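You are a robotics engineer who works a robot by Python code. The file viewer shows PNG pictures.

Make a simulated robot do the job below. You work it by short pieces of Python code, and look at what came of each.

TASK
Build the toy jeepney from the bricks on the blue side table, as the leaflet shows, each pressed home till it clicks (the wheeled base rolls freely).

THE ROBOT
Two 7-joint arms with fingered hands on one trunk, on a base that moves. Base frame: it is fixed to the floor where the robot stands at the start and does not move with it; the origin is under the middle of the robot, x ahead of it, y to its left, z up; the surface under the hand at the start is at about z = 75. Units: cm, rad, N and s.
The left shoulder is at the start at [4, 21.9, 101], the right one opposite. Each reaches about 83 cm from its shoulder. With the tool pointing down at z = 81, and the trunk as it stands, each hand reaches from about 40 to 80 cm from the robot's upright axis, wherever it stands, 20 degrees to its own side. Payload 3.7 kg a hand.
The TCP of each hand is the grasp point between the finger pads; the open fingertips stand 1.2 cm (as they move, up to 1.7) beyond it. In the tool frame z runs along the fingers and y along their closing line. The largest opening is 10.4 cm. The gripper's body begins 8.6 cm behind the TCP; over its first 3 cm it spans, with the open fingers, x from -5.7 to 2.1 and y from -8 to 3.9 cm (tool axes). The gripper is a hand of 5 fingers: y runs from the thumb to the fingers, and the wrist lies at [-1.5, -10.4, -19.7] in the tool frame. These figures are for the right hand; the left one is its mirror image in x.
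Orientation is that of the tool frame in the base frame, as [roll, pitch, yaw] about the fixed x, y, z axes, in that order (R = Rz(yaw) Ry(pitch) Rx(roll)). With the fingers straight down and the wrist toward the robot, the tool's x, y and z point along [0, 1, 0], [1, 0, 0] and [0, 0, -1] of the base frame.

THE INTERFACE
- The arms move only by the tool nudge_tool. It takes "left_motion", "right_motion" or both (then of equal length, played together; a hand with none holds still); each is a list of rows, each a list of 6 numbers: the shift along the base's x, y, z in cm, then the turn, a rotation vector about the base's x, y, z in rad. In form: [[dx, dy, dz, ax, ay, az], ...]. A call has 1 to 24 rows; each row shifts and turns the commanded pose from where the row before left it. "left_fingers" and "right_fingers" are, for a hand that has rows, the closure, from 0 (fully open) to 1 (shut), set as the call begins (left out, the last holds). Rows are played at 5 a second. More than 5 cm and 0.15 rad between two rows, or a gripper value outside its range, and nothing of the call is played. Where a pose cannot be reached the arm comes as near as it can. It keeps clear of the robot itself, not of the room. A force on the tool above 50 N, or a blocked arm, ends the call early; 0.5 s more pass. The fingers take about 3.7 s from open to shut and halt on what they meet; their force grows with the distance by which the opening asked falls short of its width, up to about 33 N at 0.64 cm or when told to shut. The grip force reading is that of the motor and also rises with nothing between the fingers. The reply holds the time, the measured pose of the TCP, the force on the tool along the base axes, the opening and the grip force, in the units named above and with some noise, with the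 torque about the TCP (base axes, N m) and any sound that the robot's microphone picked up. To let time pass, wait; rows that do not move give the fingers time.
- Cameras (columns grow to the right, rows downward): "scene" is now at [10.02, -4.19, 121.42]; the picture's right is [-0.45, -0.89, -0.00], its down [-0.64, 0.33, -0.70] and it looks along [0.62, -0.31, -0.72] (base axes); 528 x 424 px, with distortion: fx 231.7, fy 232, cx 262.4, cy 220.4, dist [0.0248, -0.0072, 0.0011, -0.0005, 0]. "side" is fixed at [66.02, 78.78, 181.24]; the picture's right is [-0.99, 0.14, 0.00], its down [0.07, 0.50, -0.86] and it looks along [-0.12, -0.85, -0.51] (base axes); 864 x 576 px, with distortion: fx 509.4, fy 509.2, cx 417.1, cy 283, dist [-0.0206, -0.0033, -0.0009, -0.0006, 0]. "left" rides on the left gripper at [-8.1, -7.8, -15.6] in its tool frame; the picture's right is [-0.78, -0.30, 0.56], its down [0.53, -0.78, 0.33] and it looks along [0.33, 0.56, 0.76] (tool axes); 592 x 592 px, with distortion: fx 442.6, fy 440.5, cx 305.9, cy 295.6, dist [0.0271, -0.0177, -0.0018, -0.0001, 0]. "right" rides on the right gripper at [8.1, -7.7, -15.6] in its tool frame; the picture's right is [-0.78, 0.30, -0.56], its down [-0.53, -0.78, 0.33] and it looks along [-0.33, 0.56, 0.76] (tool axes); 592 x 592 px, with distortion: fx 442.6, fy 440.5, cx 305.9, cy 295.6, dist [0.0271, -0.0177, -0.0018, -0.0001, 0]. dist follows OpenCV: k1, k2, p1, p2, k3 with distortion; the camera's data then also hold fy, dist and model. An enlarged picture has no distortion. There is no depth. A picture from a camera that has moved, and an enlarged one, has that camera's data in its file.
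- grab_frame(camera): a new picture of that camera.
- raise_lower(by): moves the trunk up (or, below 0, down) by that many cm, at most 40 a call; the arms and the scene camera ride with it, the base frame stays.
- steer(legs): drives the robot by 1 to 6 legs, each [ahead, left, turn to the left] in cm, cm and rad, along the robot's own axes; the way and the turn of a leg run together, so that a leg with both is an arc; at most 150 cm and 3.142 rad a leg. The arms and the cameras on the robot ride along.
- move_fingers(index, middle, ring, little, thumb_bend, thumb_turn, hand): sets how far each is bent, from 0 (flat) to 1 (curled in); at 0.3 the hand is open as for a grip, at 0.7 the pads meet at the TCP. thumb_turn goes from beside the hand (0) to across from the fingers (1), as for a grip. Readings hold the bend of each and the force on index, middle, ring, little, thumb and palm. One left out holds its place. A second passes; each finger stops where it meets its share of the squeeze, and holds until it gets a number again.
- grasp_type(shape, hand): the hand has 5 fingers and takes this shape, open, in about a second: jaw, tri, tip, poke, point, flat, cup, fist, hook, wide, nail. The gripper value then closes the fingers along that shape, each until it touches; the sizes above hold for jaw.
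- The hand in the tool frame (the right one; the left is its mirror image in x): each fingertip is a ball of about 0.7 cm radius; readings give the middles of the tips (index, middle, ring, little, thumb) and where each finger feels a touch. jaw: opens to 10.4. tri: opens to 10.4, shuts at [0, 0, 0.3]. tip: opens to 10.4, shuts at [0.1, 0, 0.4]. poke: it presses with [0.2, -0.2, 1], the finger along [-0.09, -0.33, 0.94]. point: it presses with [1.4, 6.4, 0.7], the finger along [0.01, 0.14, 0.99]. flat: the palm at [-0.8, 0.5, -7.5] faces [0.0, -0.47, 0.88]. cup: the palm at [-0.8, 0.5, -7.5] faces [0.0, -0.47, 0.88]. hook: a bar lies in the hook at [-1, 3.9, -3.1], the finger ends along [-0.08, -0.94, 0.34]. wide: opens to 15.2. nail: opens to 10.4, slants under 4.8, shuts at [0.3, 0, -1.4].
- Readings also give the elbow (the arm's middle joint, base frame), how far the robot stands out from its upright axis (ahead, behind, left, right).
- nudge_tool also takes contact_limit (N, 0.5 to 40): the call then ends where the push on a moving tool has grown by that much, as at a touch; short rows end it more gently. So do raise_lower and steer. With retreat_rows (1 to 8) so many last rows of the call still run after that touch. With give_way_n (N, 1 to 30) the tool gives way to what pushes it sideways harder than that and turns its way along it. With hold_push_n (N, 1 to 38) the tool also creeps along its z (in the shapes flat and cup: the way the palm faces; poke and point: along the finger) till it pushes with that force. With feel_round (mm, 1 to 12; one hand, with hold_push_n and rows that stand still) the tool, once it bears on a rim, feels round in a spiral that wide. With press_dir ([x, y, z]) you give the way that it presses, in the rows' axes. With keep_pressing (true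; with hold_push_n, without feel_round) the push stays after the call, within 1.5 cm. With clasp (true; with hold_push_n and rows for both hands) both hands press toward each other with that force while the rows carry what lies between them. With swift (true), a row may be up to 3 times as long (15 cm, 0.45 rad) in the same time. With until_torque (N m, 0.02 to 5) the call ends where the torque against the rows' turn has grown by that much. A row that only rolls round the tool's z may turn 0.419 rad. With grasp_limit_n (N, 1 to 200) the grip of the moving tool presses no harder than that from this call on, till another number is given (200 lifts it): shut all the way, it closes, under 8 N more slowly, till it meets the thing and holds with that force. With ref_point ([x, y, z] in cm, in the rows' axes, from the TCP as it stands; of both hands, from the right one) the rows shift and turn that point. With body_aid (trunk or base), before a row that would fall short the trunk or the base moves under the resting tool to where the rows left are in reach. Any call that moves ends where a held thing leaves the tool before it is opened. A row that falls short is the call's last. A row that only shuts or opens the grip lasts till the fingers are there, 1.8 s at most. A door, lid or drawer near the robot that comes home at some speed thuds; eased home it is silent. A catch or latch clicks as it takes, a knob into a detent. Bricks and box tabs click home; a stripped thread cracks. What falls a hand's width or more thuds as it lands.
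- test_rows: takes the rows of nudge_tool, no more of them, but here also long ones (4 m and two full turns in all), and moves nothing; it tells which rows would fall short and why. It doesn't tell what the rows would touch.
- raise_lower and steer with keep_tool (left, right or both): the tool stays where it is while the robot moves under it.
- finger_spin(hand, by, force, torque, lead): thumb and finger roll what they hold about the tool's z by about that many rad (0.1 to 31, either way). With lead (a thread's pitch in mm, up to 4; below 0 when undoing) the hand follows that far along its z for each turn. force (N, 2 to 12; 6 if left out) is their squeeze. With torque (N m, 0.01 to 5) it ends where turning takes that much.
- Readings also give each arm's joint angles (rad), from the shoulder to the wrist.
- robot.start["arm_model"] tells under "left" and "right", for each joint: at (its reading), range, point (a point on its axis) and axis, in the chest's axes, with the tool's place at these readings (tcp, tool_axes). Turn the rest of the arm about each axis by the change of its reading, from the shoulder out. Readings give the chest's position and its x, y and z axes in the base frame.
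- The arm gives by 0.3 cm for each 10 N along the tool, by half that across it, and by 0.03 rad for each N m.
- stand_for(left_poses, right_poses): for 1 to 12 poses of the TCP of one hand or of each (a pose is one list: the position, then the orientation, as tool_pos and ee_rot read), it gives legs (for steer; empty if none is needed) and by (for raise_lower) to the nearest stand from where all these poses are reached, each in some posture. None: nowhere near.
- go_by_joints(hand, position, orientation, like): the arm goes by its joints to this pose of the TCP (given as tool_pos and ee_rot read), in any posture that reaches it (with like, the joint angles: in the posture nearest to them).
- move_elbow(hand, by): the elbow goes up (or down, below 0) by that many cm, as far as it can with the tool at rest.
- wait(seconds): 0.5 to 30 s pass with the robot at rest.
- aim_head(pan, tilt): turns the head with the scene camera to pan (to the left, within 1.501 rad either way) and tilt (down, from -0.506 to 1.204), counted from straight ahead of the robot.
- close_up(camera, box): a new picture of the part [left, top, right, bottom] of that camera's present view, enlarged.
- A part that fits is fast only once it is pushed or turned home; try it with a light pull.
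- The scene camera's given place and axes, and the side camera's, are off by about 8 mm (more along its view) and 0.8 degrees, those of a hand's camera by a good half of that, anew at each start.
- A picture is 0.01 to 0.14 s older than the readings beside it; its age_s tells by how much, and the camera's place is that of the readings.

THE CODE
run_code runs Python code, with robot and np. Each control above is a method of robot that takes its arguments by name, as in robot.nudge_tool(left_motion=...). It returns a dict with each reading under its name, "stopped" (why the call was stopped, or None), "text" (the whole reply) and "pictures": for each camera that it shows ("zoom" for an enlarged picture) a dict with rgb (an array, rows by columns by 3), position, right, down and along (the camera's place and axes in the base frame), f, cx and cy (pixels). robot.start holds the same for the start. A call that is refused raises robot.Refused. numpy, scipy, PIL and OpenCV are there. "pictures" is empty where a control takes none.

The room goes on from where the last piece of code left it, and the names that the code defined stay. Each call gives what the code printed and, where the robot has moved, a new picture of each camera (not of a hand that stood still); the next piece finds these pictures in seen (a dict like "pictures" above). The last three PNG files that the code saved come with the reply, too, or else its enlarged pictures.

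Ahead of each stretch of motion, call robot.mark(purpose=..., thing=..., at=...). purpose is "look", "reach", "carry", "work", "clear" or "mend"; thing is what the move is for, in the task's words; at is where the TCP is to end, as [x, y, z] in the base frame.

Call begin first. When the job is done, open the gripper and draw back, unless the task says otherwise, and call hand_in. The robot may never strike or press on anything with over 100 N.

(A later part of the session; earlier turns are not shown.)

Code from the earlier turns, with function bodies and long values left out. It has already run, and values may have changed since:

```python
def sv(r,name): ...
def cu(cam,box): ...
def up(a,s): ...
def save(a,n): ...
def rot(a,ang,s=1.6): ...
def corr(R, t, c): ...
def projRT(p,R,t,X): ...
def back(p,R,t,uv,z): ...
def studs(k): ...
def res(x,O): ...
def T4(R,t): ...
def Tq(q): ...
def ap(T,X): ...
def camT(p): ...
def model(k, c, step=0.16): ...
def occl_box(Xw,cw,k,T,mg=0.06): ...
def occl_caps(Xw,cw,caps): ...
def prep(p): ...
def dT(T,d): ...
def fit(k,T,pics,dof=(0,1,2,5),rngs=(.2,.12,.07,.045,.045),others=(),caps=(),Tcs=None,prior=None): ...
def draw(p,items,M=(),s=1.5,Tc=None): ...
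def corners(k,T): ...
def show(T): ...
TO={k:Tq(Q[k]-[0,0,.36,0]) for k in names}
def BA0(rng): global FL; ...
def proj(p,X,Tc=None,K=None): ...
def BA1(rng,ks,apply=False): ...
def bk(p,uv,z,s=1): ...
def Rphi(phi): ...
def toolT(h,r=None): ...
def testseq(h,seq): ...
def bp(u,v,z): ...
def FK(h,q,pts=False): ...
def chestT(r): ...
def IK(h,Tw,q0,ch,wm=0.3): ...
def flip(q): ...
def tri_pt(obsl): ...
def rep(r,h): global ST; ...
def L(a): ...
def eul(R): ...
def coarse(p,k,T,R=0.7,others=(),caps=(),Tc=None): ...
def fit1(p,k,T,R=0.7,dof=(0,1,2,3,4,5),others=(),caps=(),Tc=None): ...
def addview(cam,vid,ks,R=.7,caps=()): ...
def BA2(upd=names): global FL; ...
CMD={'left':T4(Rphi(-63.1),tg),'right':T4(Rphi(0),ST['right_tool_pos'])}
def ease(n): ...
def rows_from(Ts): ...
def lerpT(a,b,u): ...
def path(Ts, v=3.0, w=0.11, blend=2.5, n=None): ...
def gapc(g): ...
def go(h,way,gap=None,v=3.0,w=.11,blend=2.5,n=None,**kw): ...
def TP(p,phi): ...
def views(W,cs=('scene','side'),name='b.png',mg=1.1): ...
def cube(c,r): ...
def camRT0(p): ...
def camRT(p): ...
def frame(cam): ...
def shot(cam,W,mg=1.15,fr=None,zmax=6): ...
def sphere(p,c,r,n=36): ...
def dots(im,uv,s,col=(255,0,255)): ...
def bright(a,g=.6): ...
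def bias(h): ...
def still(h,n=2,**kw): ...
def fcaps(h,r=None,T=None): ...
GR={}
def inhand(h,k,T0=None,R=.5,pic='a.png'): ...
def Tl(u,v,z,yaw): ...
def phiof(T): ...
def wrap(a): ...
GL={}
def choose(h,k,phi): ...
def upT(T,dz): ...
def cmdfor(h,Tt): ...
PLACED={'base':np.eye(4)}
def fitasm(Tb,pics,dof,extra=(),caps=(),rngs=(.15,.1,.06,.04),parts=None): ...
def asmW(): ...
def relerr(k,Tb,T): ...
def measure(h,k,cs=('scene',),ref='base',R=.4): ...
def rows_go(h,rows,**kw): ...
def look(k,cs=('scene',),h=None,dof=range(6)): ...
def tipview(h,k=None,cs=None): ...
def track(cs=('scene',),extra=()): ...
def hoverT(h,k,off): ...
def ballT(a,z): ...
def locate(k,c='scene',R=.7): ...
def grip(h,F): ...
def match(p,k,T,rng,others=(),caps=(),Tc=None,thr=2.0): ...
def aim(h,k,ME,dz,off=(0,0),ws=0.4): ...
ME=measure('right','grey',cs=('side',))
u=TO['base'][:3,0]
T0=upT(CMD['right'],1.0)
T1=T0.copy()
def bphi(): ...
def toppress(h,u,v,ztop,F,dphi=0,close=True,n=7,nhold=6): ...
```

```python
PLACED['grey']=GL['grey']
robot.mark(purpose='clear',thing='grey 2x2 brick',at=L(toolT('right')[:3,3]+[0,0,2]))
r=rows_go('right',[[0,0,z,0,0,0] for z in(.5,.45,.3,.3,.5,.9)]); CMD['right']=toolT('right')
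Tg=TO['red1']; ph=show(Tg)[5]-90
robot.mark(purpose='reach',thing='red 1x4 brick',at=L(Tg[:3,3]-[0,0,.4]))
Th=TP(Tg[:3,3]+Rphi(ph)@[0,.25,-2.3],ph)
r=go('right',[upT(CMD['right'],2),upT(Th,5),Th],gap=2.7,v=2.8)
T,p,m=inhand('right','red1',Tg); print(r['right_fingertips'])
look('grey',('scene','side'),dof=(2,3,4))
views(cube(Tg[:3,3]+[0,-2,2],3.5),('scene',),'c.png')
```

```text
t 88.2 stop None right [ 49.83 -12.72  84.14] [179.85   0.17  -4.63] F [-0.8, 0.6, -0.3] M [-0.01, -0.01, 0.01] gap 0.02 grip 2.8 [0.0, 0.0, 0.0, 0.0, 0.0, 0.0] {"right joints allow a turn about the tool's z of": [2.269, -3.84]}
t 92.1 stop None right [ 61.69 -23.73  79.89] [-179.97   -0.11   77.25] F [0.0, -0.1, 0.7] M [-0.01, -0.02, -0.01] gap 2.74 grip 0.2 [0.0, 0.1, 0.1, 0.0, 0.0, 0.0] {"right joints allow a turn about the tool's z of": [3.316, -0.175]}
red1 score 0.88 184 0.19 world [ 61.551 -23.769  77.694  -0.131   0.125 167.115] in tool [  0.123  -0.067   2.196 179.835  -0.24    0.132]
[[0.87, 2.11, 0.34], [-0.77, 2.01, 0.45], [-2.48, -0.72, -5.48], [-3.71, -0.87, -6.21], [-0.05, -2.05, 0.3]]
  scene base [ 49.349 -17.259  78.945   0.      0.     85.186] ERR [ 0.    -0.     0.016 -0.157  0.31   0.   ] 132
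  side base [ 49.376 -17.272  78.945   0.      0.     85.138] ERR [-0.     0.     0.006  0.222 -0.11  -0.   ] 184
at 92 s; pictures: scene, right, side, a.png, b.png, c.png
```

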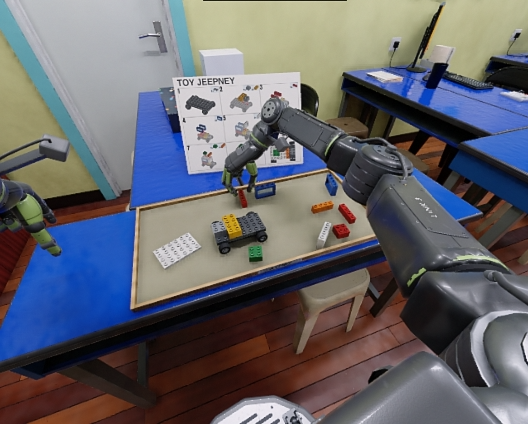

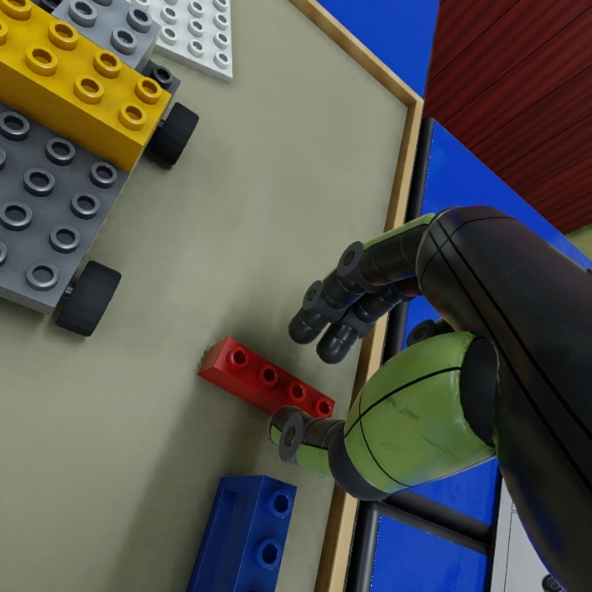

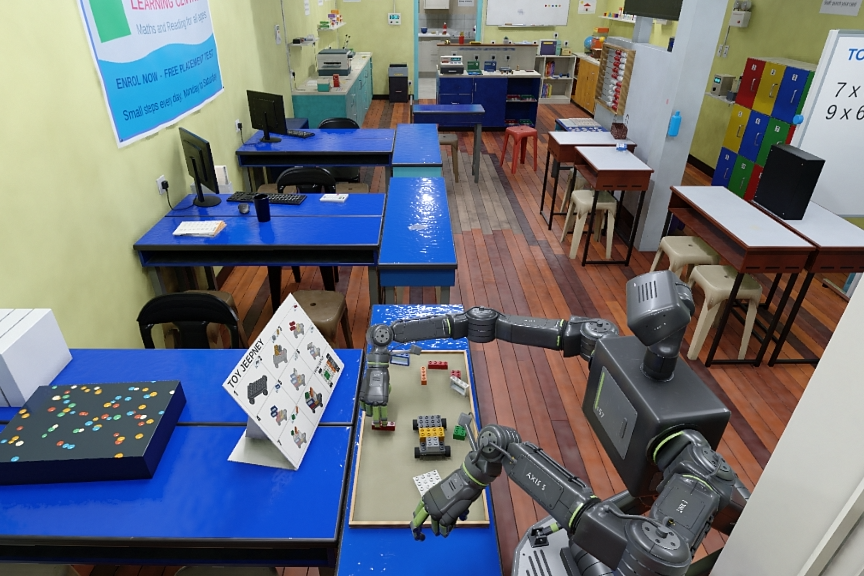

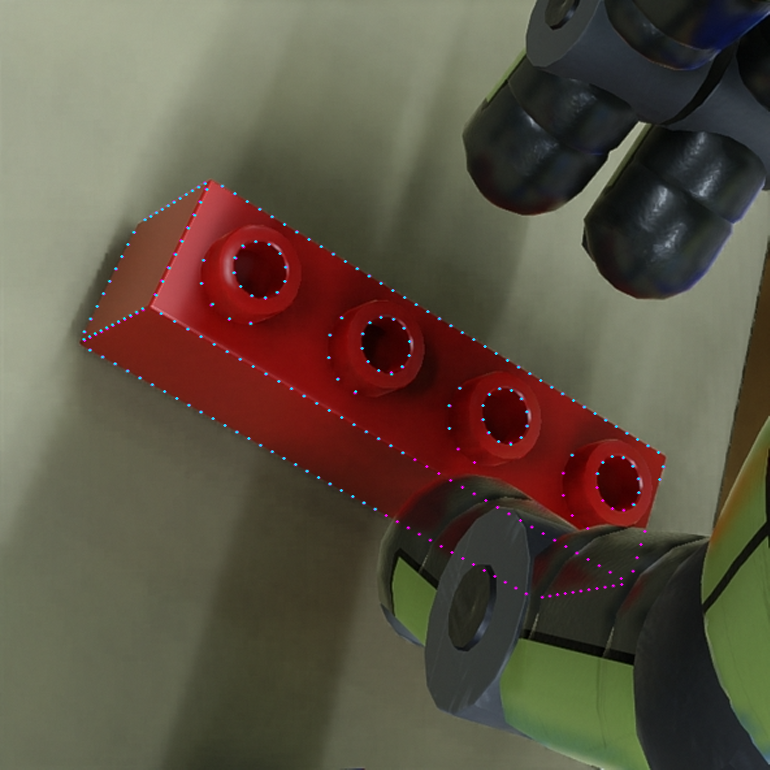

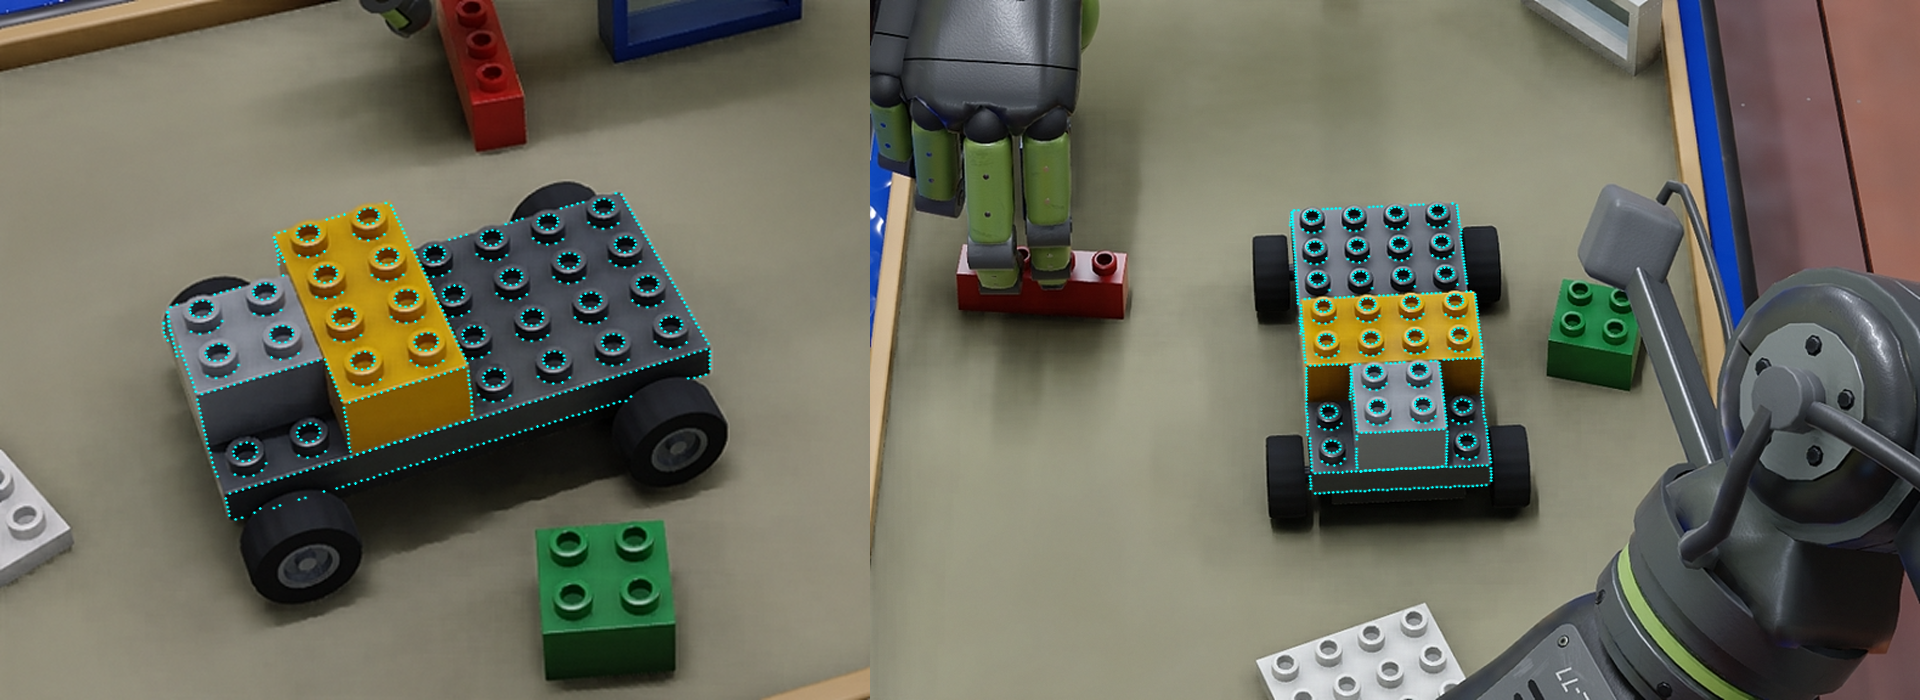

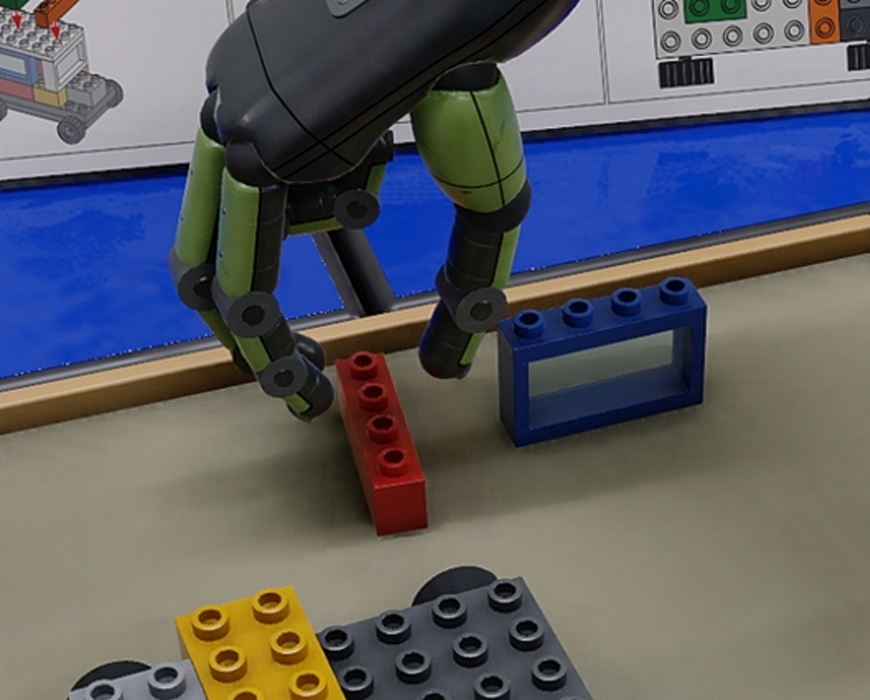

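```python
def to_grasp(h,want,v=.8):
    T=toolT(h)@GR[h]; yw=show(T)[5]; p0=phiof(toolT(h)); ph=min([yw+90*i for i in range(-4,5)],key=lambda a:abs(a-p0))
    Tt=cmdfor(h,TP(T[:3,3]-Rphi(ph)@np.array(want),ph)); dz=CMD[h][2,3]-Tt[2,3]
    return go(h,[upT(Tt,dz-.7),Tt],v=v,blend=.3,contact_limit=4)
r=to_grasp('right',[0,-.3,-.38])
T,p,m=inhand('right','red1',Tg,pic=None)
if not r['stopped'] and GR['right'][2,3]<-.27:
    r=grip('right',10); print(r['right_fingertips'])
    T,p,m=inhand('right','red1',Tg)
views(cube(Tg[:3,3]+[0,-2,2],3.5),('scene',),'c.png')
```

```text
t 93.7 stop None right [ 61.67 -23.55  77.28] [-179.97   -0.11   77.25] F [0.0, -0.9, 0.7] M [-0.02, 0.03, 0.02] gap 2.74 grip 0.0 [0.0, 0.1, 0.1, 0.0, 0.0, 0.0] {"right joints allow a turn about the tool's z of": [3.316, -0.175]}
red1 score 0.85 165 0.26 world [ 61.703 -23.842  77.619  -0.181  -0.015 167.171] in tool [ -0.096  -0.278  -0.339 179.785  -0.1     0.075]
t 95.2 stop None right [ 61.61 -23.5   77.38] [-179.97   -0.11   77.25] F [0.1, 0.4, 0.7] M [0.0, -0.02, 0.07] gap 0.99 grip 10.2 [4.2, 5.8, 0.0, 0.0, 10.0, 0.0] {'left_mean force': [-0.1, -0.12, 0.02], 'right_mean force': [-0.16, -0.14, 0.45], 'right_touch': [[0.95, 0.72, 0.4], [-0.83, 0.74, 0.46], None, None, [-0.02, -0.79, 0.28]], "right joints allow a turn about the tool's z of": [3.316, -0.175]}
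[[0.92, 1.26, 0.37], [-0.83, 1.22, 0.45], [-2.5, -0.66, -6.04], [-3.56, -0.83, -6.61], [-0.01, -1.41, 0.29]]
red1 score 0.67 137 0.24 world [ 61.626 -23.648  77.731   1.346   0.401 165.713] in tool [  -0.047   -0.141   -0.351 -178.691   -0.515    1.533]
at 95 s; pictures: scene, right, side, a.png, c.png
```

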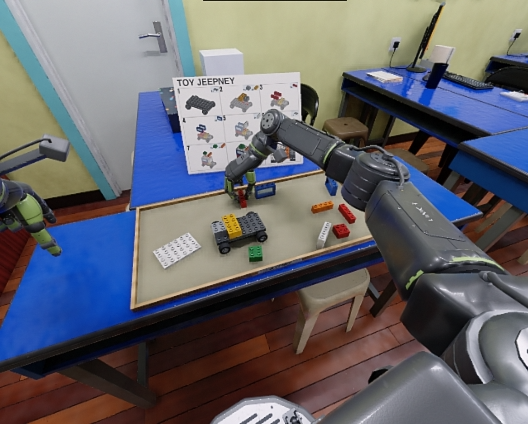

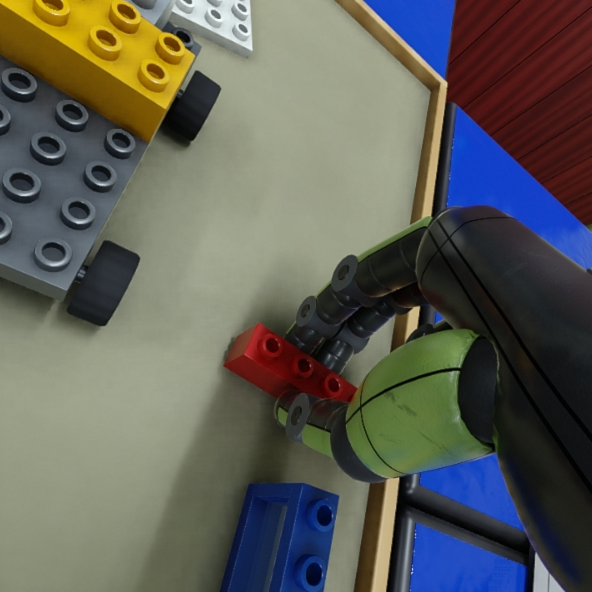

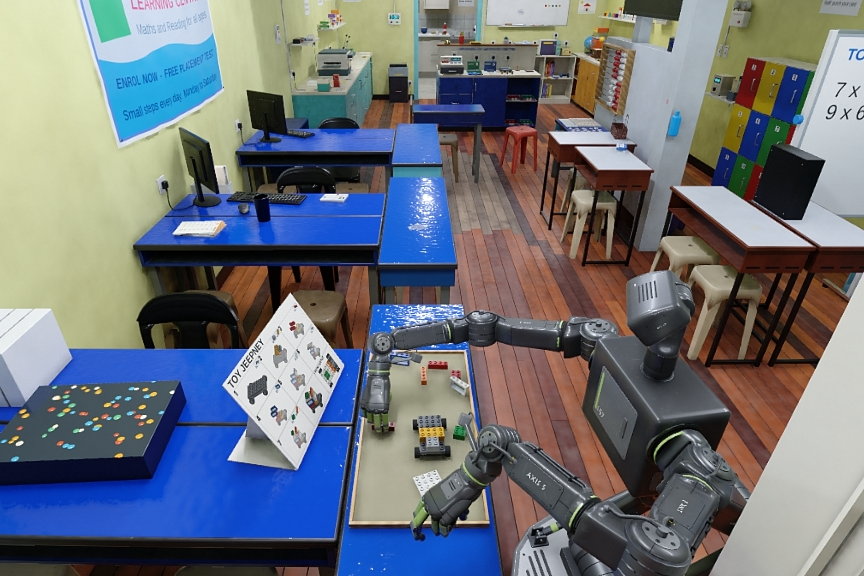

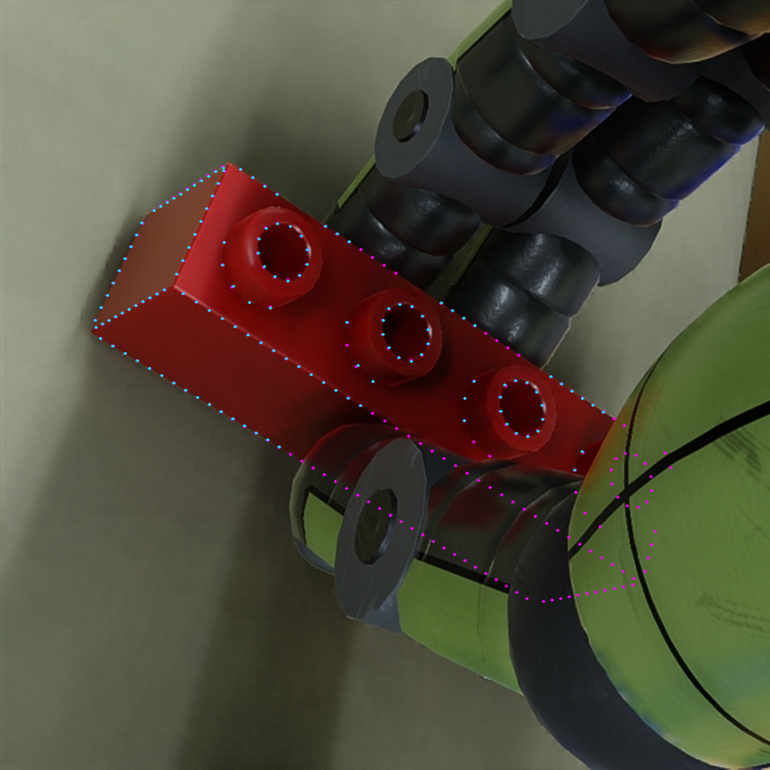

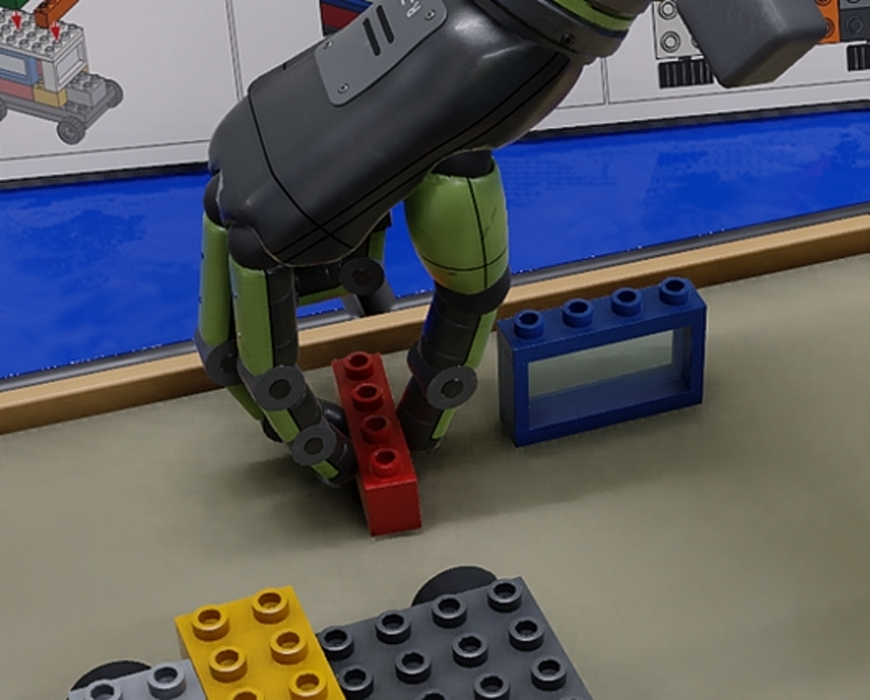

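```python
choose('right','red1',-5)
Tt=hoverT('right','red1',[-.45,0,1.5]); print(show(Tt))
robot.mark(purpose='carry',thing='red 1x4 brick',at=L(hoverT('right','red1',[0,0,0])[:3,3]))
way=[upT(CMD['right'],7.3),upT(Tt,2.4),Tt]
print(robot.test_rows(right_motion=rows_from(path([CMD['right']]+way,2.2,.11,2))[:24])['text'][:200])
r=go('right',way,v=2.2,blend=2); print(r['right_fingertips'])
ME=measure('right','red1',cs=('side',))
```

```text
[ 51.557 -20.805  82.018 178.61   -0.248  86.819]
every row is in reach
right fingertips at the last pose, as now bent (base frame): [[52.8, -20.1, 81.6], [52.7, -21.8, 81.6], [50.6, -23.5, 88.0], [50.4, -24.6, 88.6], [50.2, -20.9, 81.7]]
t 99.2 stop None right [ 51.57 -20.88  81.95] [178.59  -0.52  -3.03] F [-0.4, 0.5, 0.6] M [0.02, 0.03, 0.02] gap 0.91 grip 9.7 [4.0, 5.4, 0.0, 0.1, 9.4, 0.0] {'right_touch': [[0.84, 0.67, 0.37], [-0.91, 0.7, 0.37], None, None, [-0.01, -0.89, 0.32]], "right joints allow a turn about the tool's z of": [2.443, -3.665]}
[[0.92, 1.26, 0.37], [-0.89, 1.22, 0.34], [-2.45, -0.41, -6.52], [-3.67, -0.67, -7.12], [-0.01, -1.41, 0.29]]
red1 score 0.85 137 0.2 world [ 51.388 -20.968  82.268  -0.199  -0.655  85.193] in tool [  -0.095   -0.169   -0.323 -178.806    0.096    1.785]
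 hand cam: base [ 49.303 -17.155  78.938   0.256   0.002  85.081] 0.87 ERR [-0.42   0.011  1.42  -0.454 -0.657  0.113]
  side : base [ 49.377 -17.274  78.945   0.      0.     85.151] ERR [-0.41   0.012  1.42  -0.455 -0.657  0.014] 146
at 99 s; pictures: scene, right, side, a.png, b.png
```

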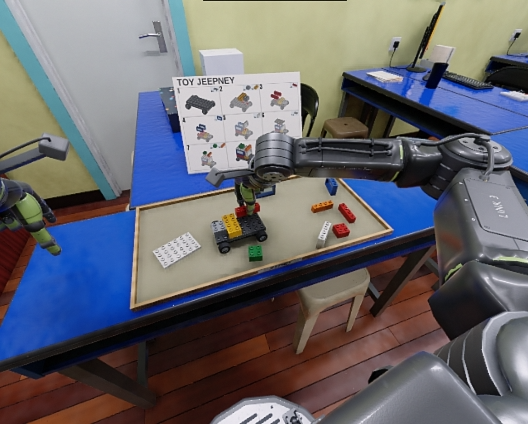

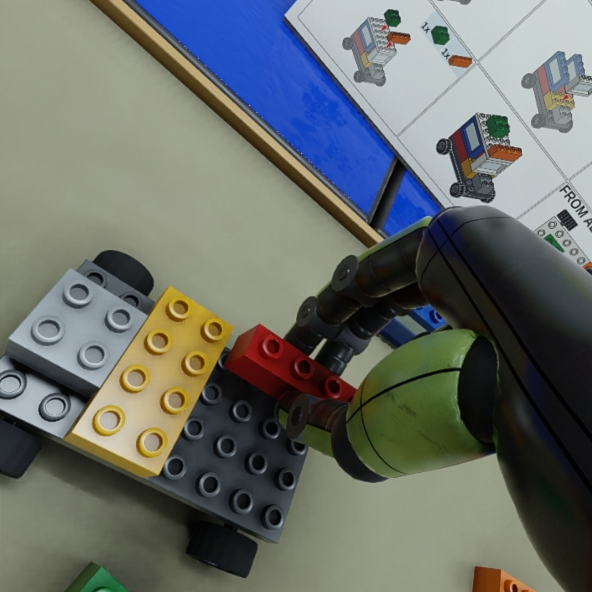

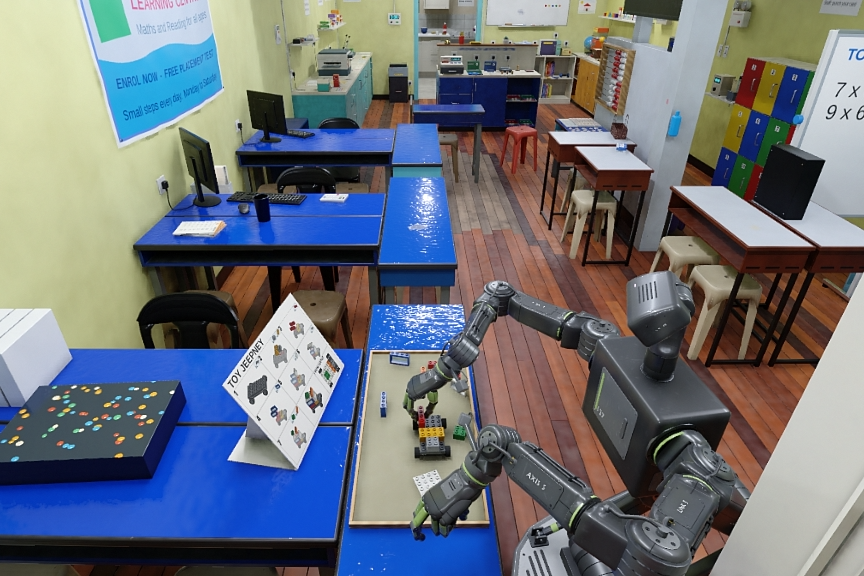

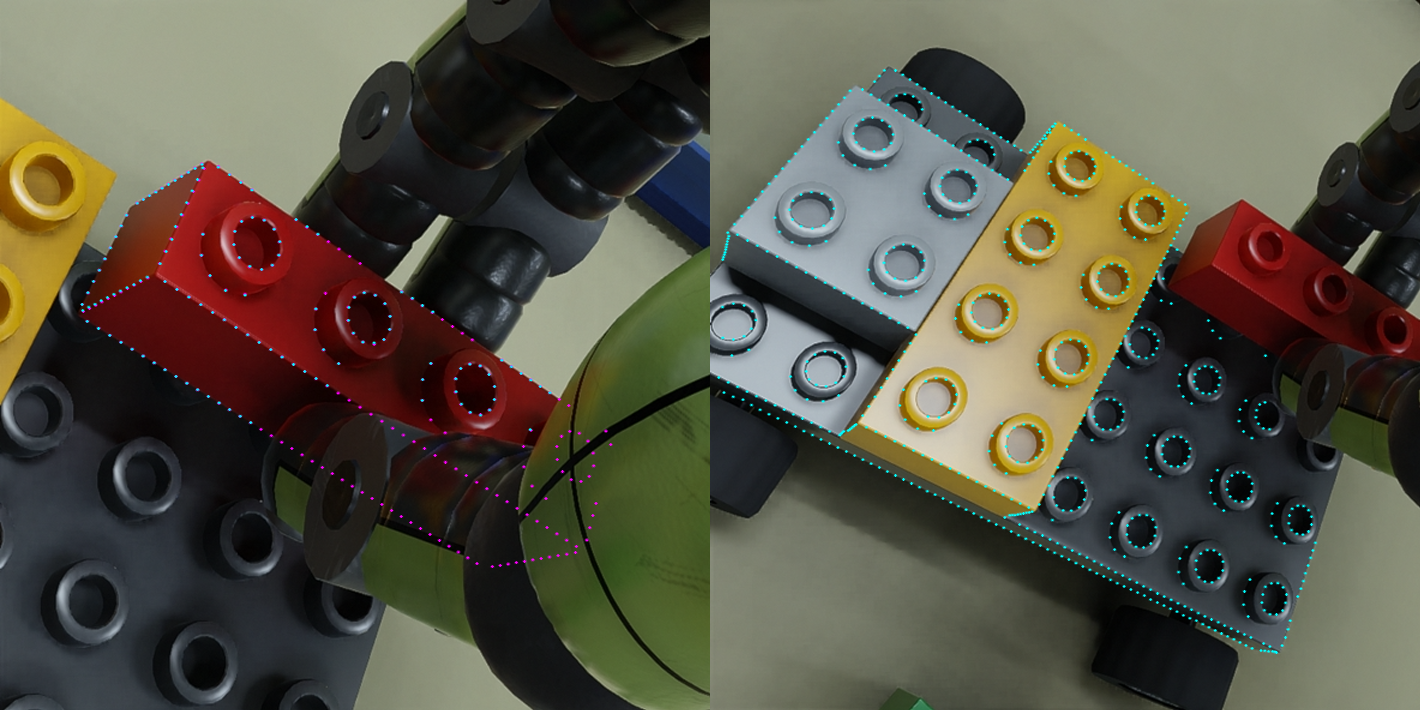

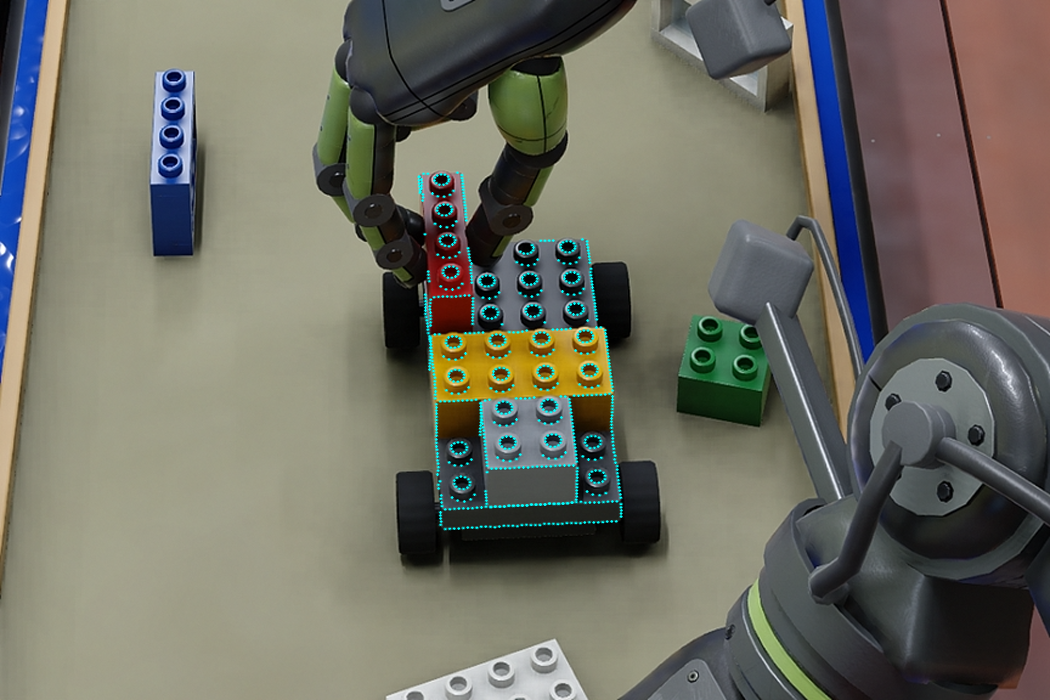

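```python
def press_held(h,k,ME,depth,n,gF,lim=24):
    e=np.mean([v[2] for v in ME.values()],0)
    d=-TO['base'][:3,:3]@np.array([e[0],e[1],0])*.7
    robot.mark(purpose='work',thing=NAME[k],at=L(toolT(h)[:3,3]-[0,0,e[2]]))
    rows=np.tile([0,0,-depth/n,0,0,0.],(n,1)); rows[0,:2]=d[:2]; rows[0,2]*=.5; rows[-1,2]*=1.5
    return rows_go(h,rows,contact_limit=lim,**{h+'_fingers':1.0},grasp_limit_n=gF)
NAME=dict(red1='red 1x4 brick',red2='red 1x4 brick',blue1='blue window brick',blue2='blue window brick',white='white windscreen brick',plate='white roof plate',green='green 2x2 brick',orange='orange 1x4 brick')
def lined(ME,tol=.11):
    e=np.mean([v[2] for v in ME.values()],0); return abs(e[0])<tol+.03 and abs(e[1])<tol and np.abs(e[3:]).max()<1.3
r=go('right',[aim('right','red1',ME,.55,(-.05,0))],n=3,contact_limit=4)
ME=measure('right','red1',cs=('side',))
if lined(ME):
    r=press_held('right','red1',ME,1.55,9,13)
    ME=measure('right','red1',cs=('side',))
```

```text
t 100.2 stop None right [ 51.58 -20.73  81.07] [179.22   0.34  -3.37] F [-0.6, -0.5, 0.6] M [0.01, 0.02, -0.03] gap 0.91 grip 9.2 [3.9, 5.4, 0.1, 0.1, 9.5, 0.0] {'right_touch': [[0.92, 0.73, 0.36], [-0.88, 0.7, 0.4], None, None, [-0.05, -0.88, 0.35]], "right joints allow a turn about the tool's z of": [2.443, -3.665]}
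red1 score 0.75 122 0.19 world [ 51.409 -20.824  81.378   0.352   0.211  84.919] in tool [  -0.105   -0.161   -0.309 -178.859    0.109    1.714]
 hand cam: base [ 49.187 -17.341  78.854   0.443   0.372  85.159] 0.87 ERR [-0.099 -0.088  0.602 -0.09  -0.162 -0.239]
  side : base [ 49.377 -17.276  78.945   0.      0.     85.148] ERR [-0.093 -0.071  0.602 -0.091 -0.162 -0.669] 144
t 102.2 stop None right [ 51.59 -20.35  80.51] [178.93   0.34  -3.37] F [-0.7, 0.1, 14.5] M [-0.02, 0.09, 0.01] gap 0.99 grip 12.8 [6.1, 7.9, 0.0, 0.0, 19.0, 0.1] {'right_touch': [[0.87, 0.69, 0.27], [-0.91, 0.63, 0.36], None, None, [-0.16, -1.11, 0.41]], "right joints allow a turn about the tool's z of": [2.094, -3.665]}
red1 score 0.68 118 0.18 world [ 51.362 -20.464  80.95   -0.709  -0.534  84.738] in tool [  -0.129   -0.213   -0.443 -179.633    0.842    1.91 ]
 hand cam: base [ 49.266 -17.019  79.006   0.427   0.126  84.782] 0.75 ERR [-0.044  0.014  0.034 -1.136 -0.66  -0.046]
  side : base [ 49.378 -17.112  78.945   0.      0.     85.002] ERR [-0.041  0.022  0.034 -1.137 -0.66  -0.049] 124
at 102 s; pictures: scene, right, side, a.png, b.png
```

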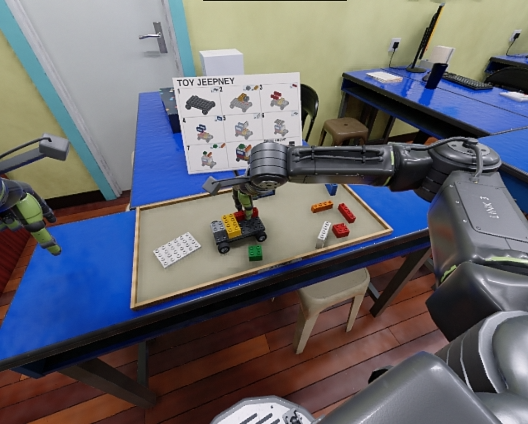

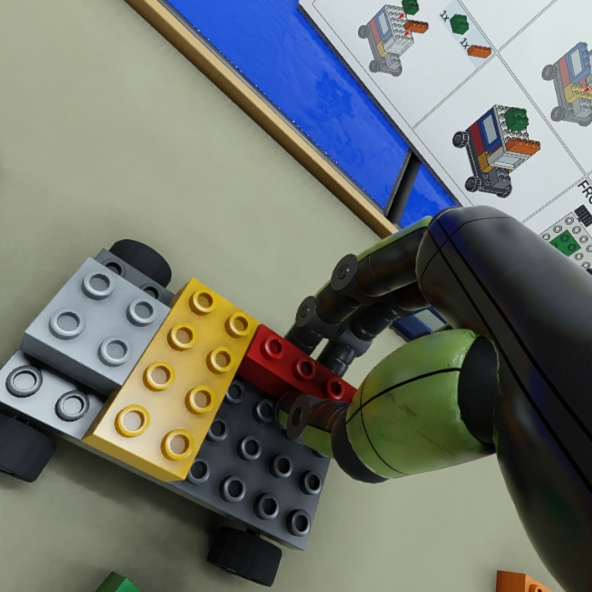

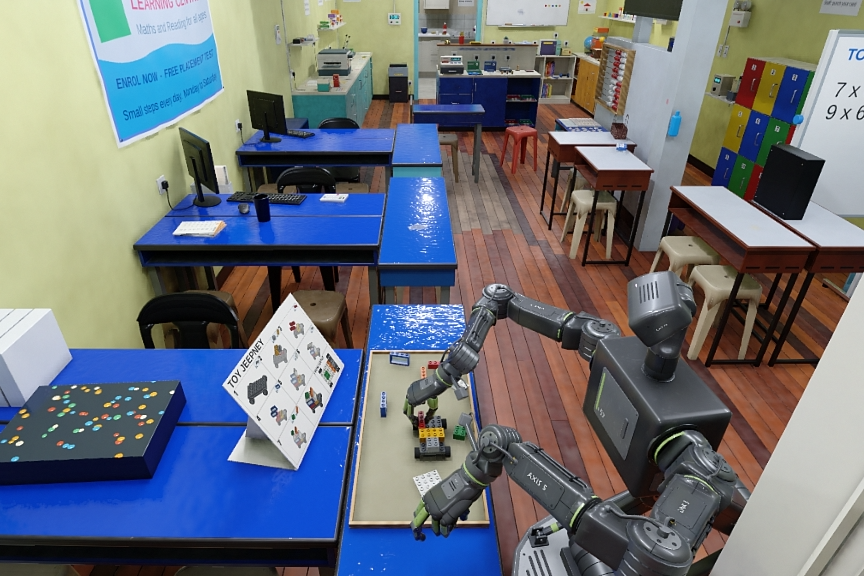

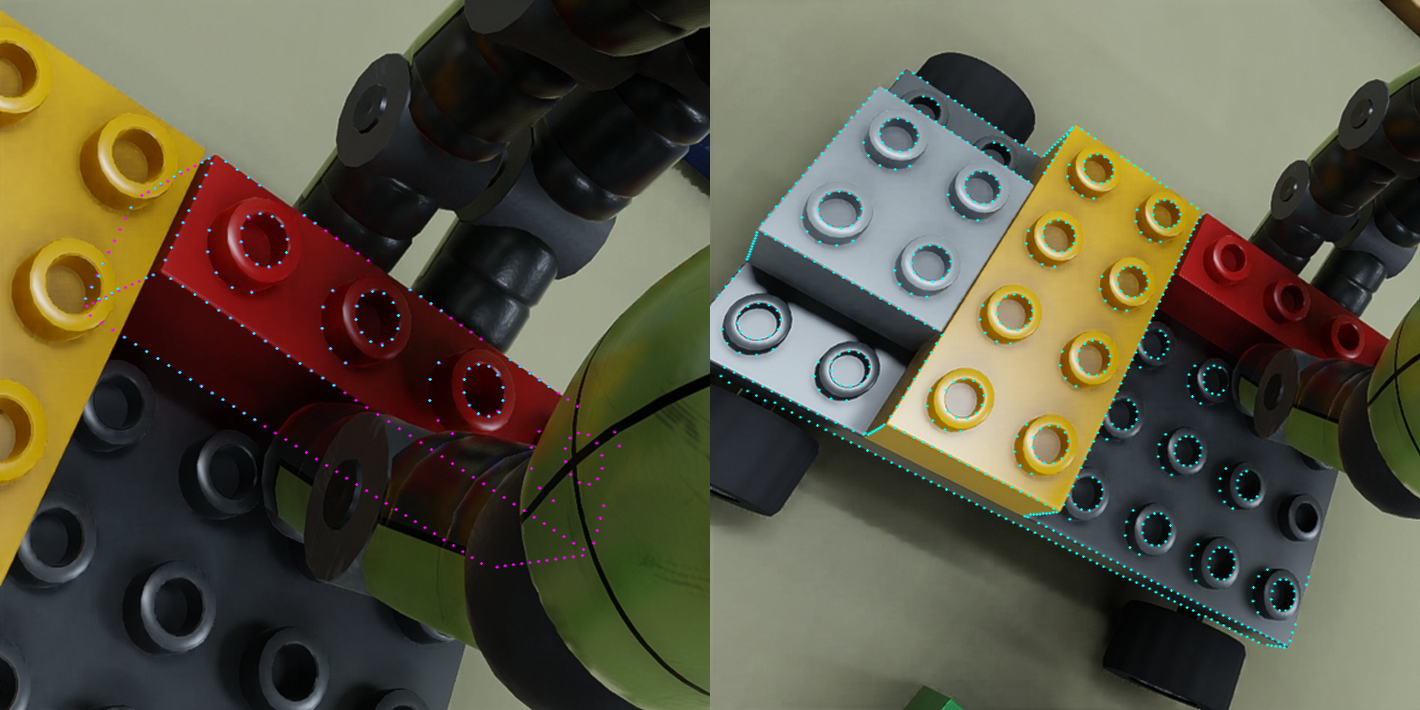

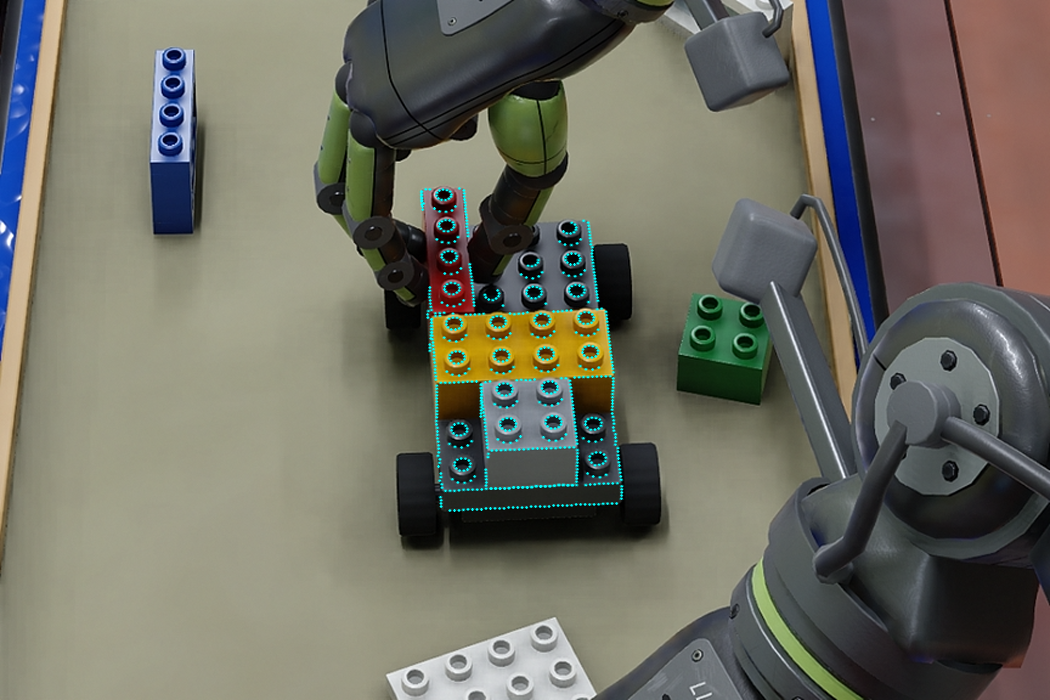

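```python
r=rows_go('right',[[0,0,-.18,0,0,0]]*4,contact_limit=14,right_fingers=1.0,grasp_limit_n=16)
ME=measure('right','red1',cs=('side',))
```

```text
t 103.6 stop None right [ 51.64 -20.33  80.42] [178.53   0.23  -3.31] F [-3.9, 0.5, 25.7] M [-0.07, 0.28, -0.01] gap 1.11 grip 16.0 [7.5, 9.4, 0.1, 0.0, 31.3, 0.1] {'right_touch': [[0.79, 0.82, 0.33], [-0.92, 0.61, 0.32], None, None, [-0.26, -1.13, 0.72]], "right joints allow a turn about the tool's z of": [2.094, -3.665], 'heard': 'click'}
red1 score 0.66 115 0.19 world [ 51.425 -20.467  80.898  -0.24    0.066  84.771] in tool [  -0.151   -0.195   -0.482 -178.767    0.113    1.921]
 hand cam: base [ 49.314 -17.038  78.977   0.157   0.053  84.839] 0.78 ERR [-0.027 -0.006  0.004 -0.397  0.013 -0.068]
  side : base [ 49.382 -17.101  78.945   0.      0.     85.004] ERR [-0.022  0.002  0.004 -0.397  0.014 -0.29 ] 124
at 104 s; pictures: scene, side, a.png, b.png
```

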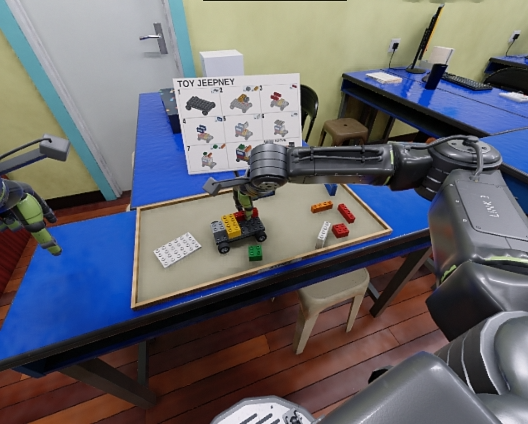

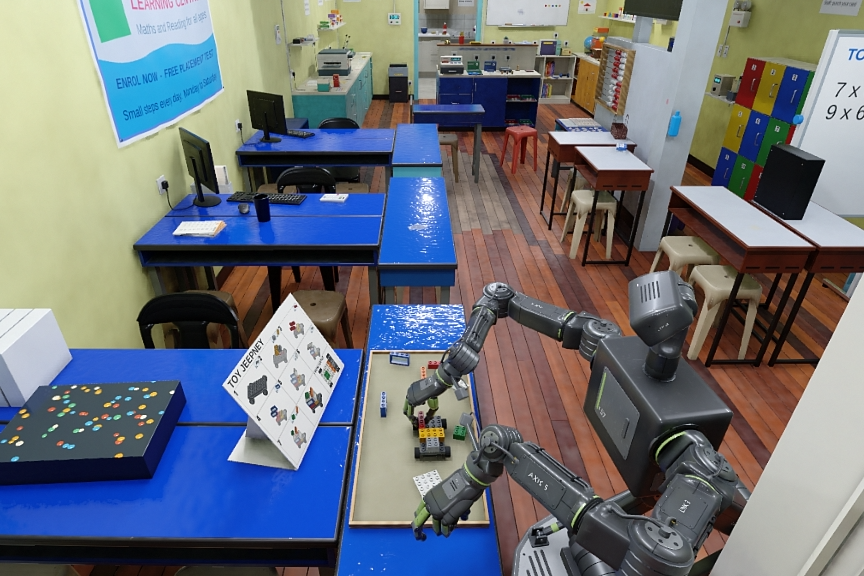

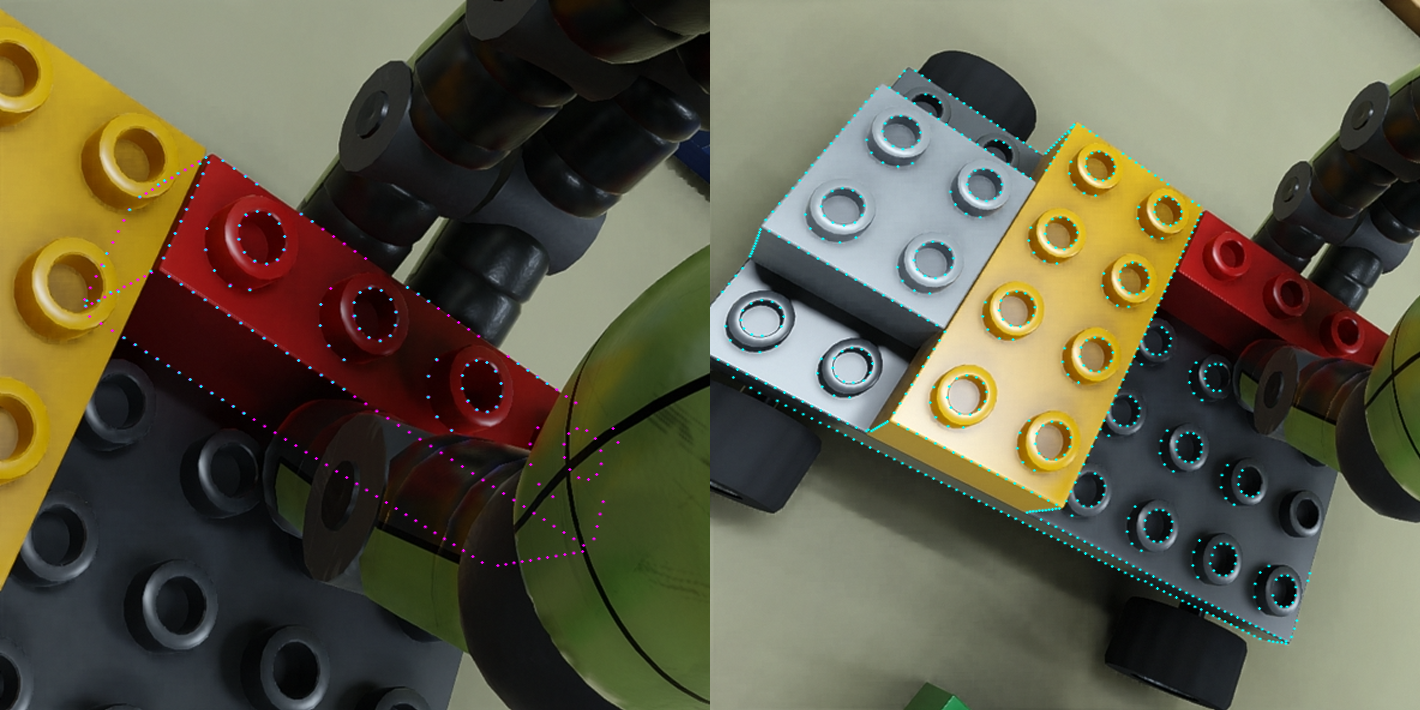

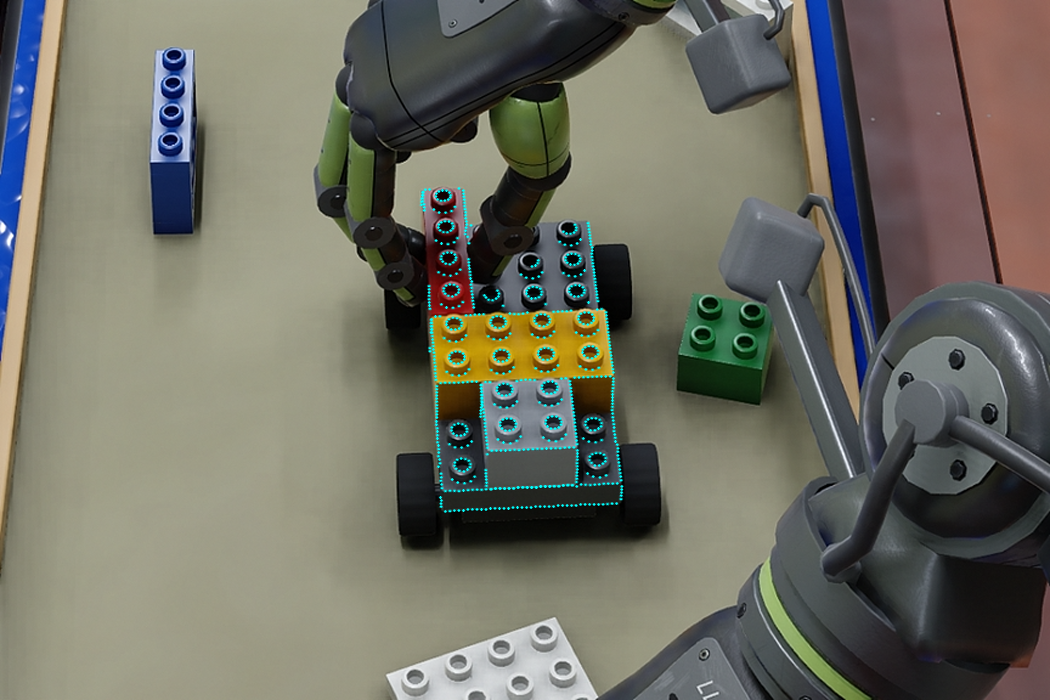

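```python
def release(h,k,unload,gap,lift=2.6):
    PLACED[k]=GL[k]
    robot.mark(purpose='clear',thing=NAME[k],at=L(toolT(h)[:3,3]+[0,0,lift]))
    r=rows_go(h,[[0,0,unload/3,0,0,0]]*3,**{h+'_fingers':1.0},grasp_limit_n=10)
    r=rows_go(h,[[0]*6],**{h+'_fingers':gapc(gap)})
    return r
def check(h,way,v=3,blend=2.5):
    Ts=path([CMD[h]]+way,v,.11,blend); idx=np.unique(np.linspace(0,len(Ts)-1,min(25,len(Ts))).round().astype(int))
    t=robot.test_rows(**{h+'_motion':rows_from([Ts[i] for i in idx])})['text'].split('\n')[0]; print(t[:400]); return t.startswith('every row')
TO['base']=ME['side'][0]
r=release('right','red1',1.72,2.8)
Tg=TO['red2']; ph=show(Tg)[5]-90
robot.mark(purpose='reach',thing='red 1x4 brick',at=L(Tg[:3,3]-[0,0,.35]))
Th=TP(Tg[:3,3]+Rphi(ph)@[0,.12,-2.2],ph)
way=[upT(CMD['right'],5.5),upT(Th,5),Th]
if check('right',way):
    r=go('right',way,v=3,blend=2)
    T,p,m=inhand('right','red2',Tg)
    look('red1',('scene','side'),dof=(2,3,4))
```

```text
t 104.7 stop None right [ 51.52 -20.47  80.7 ] [179.16   0.57  -3.31] F [0.4, 0.5, -0.2] M [-0.02, -0.02, 0.02] gap 1.06 grip 10.4 [4.6, 5.7, 0.0, 0.0, 10.1, 0.0] {'right_touch': [[0.87, 0.69, 0.46], [-0.89, 0.74, 0.39], None, None, [0.01, -0.93, 0.3]], "right joints allow a turn about the tool's z of": [2.443, -3.665]}
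t 106.0 stop None right [ 51.49 -20.47  80.72] [179.22   0.4   -3.37] F [0.4, -0.4, 0.4] M [0.02, -0.03, 0.01] gap 2.79 grip 0.0 [0.0, 0.0, 0.0, 0.0, 0.0, 0.1] {'left_mean force': [0.07, 0.05, 0.29], 'right_mean force': [0.12, -0.18, -0.03], "right joints allow a turn about the tool's z of": [2.443, -3.665]}
every row is in reach
t 110.6 stop None right [ 42.21 -47.31  79.82] [-179.97   -0.4    78.68] F [-0.3, 0.1, -0.7] M [0.0, -0.01, -0.01] gap 2.8 grip 0.1 [0.1, 0.0, 0.0, 0.0, 0.0, 0.0] {"right joints allow a turn about the tool's z of": [4.189, -1.571]}
red2 score 0.86 189 0.2 world [ 42.297 -47.296  77.685  -0.18    0.033 168.67 ] in tool [ -0.097   0.032   2.135 179.786  -0.435   0.009]
  scene base [ 49.336 -17.283  78.945   0.      0.     84.664] ERR [ 0.     0.     0.014 -0.262 -0.137 -0.   ] 143
  side base [ 49.339 -17.275  78.945   0.      0.     84.697] ERR [-0.     0.     0.025  3.757 -0.123 -0.   ] 158
at 111 s; pictures: scene, right, side, a.png, b.png
```

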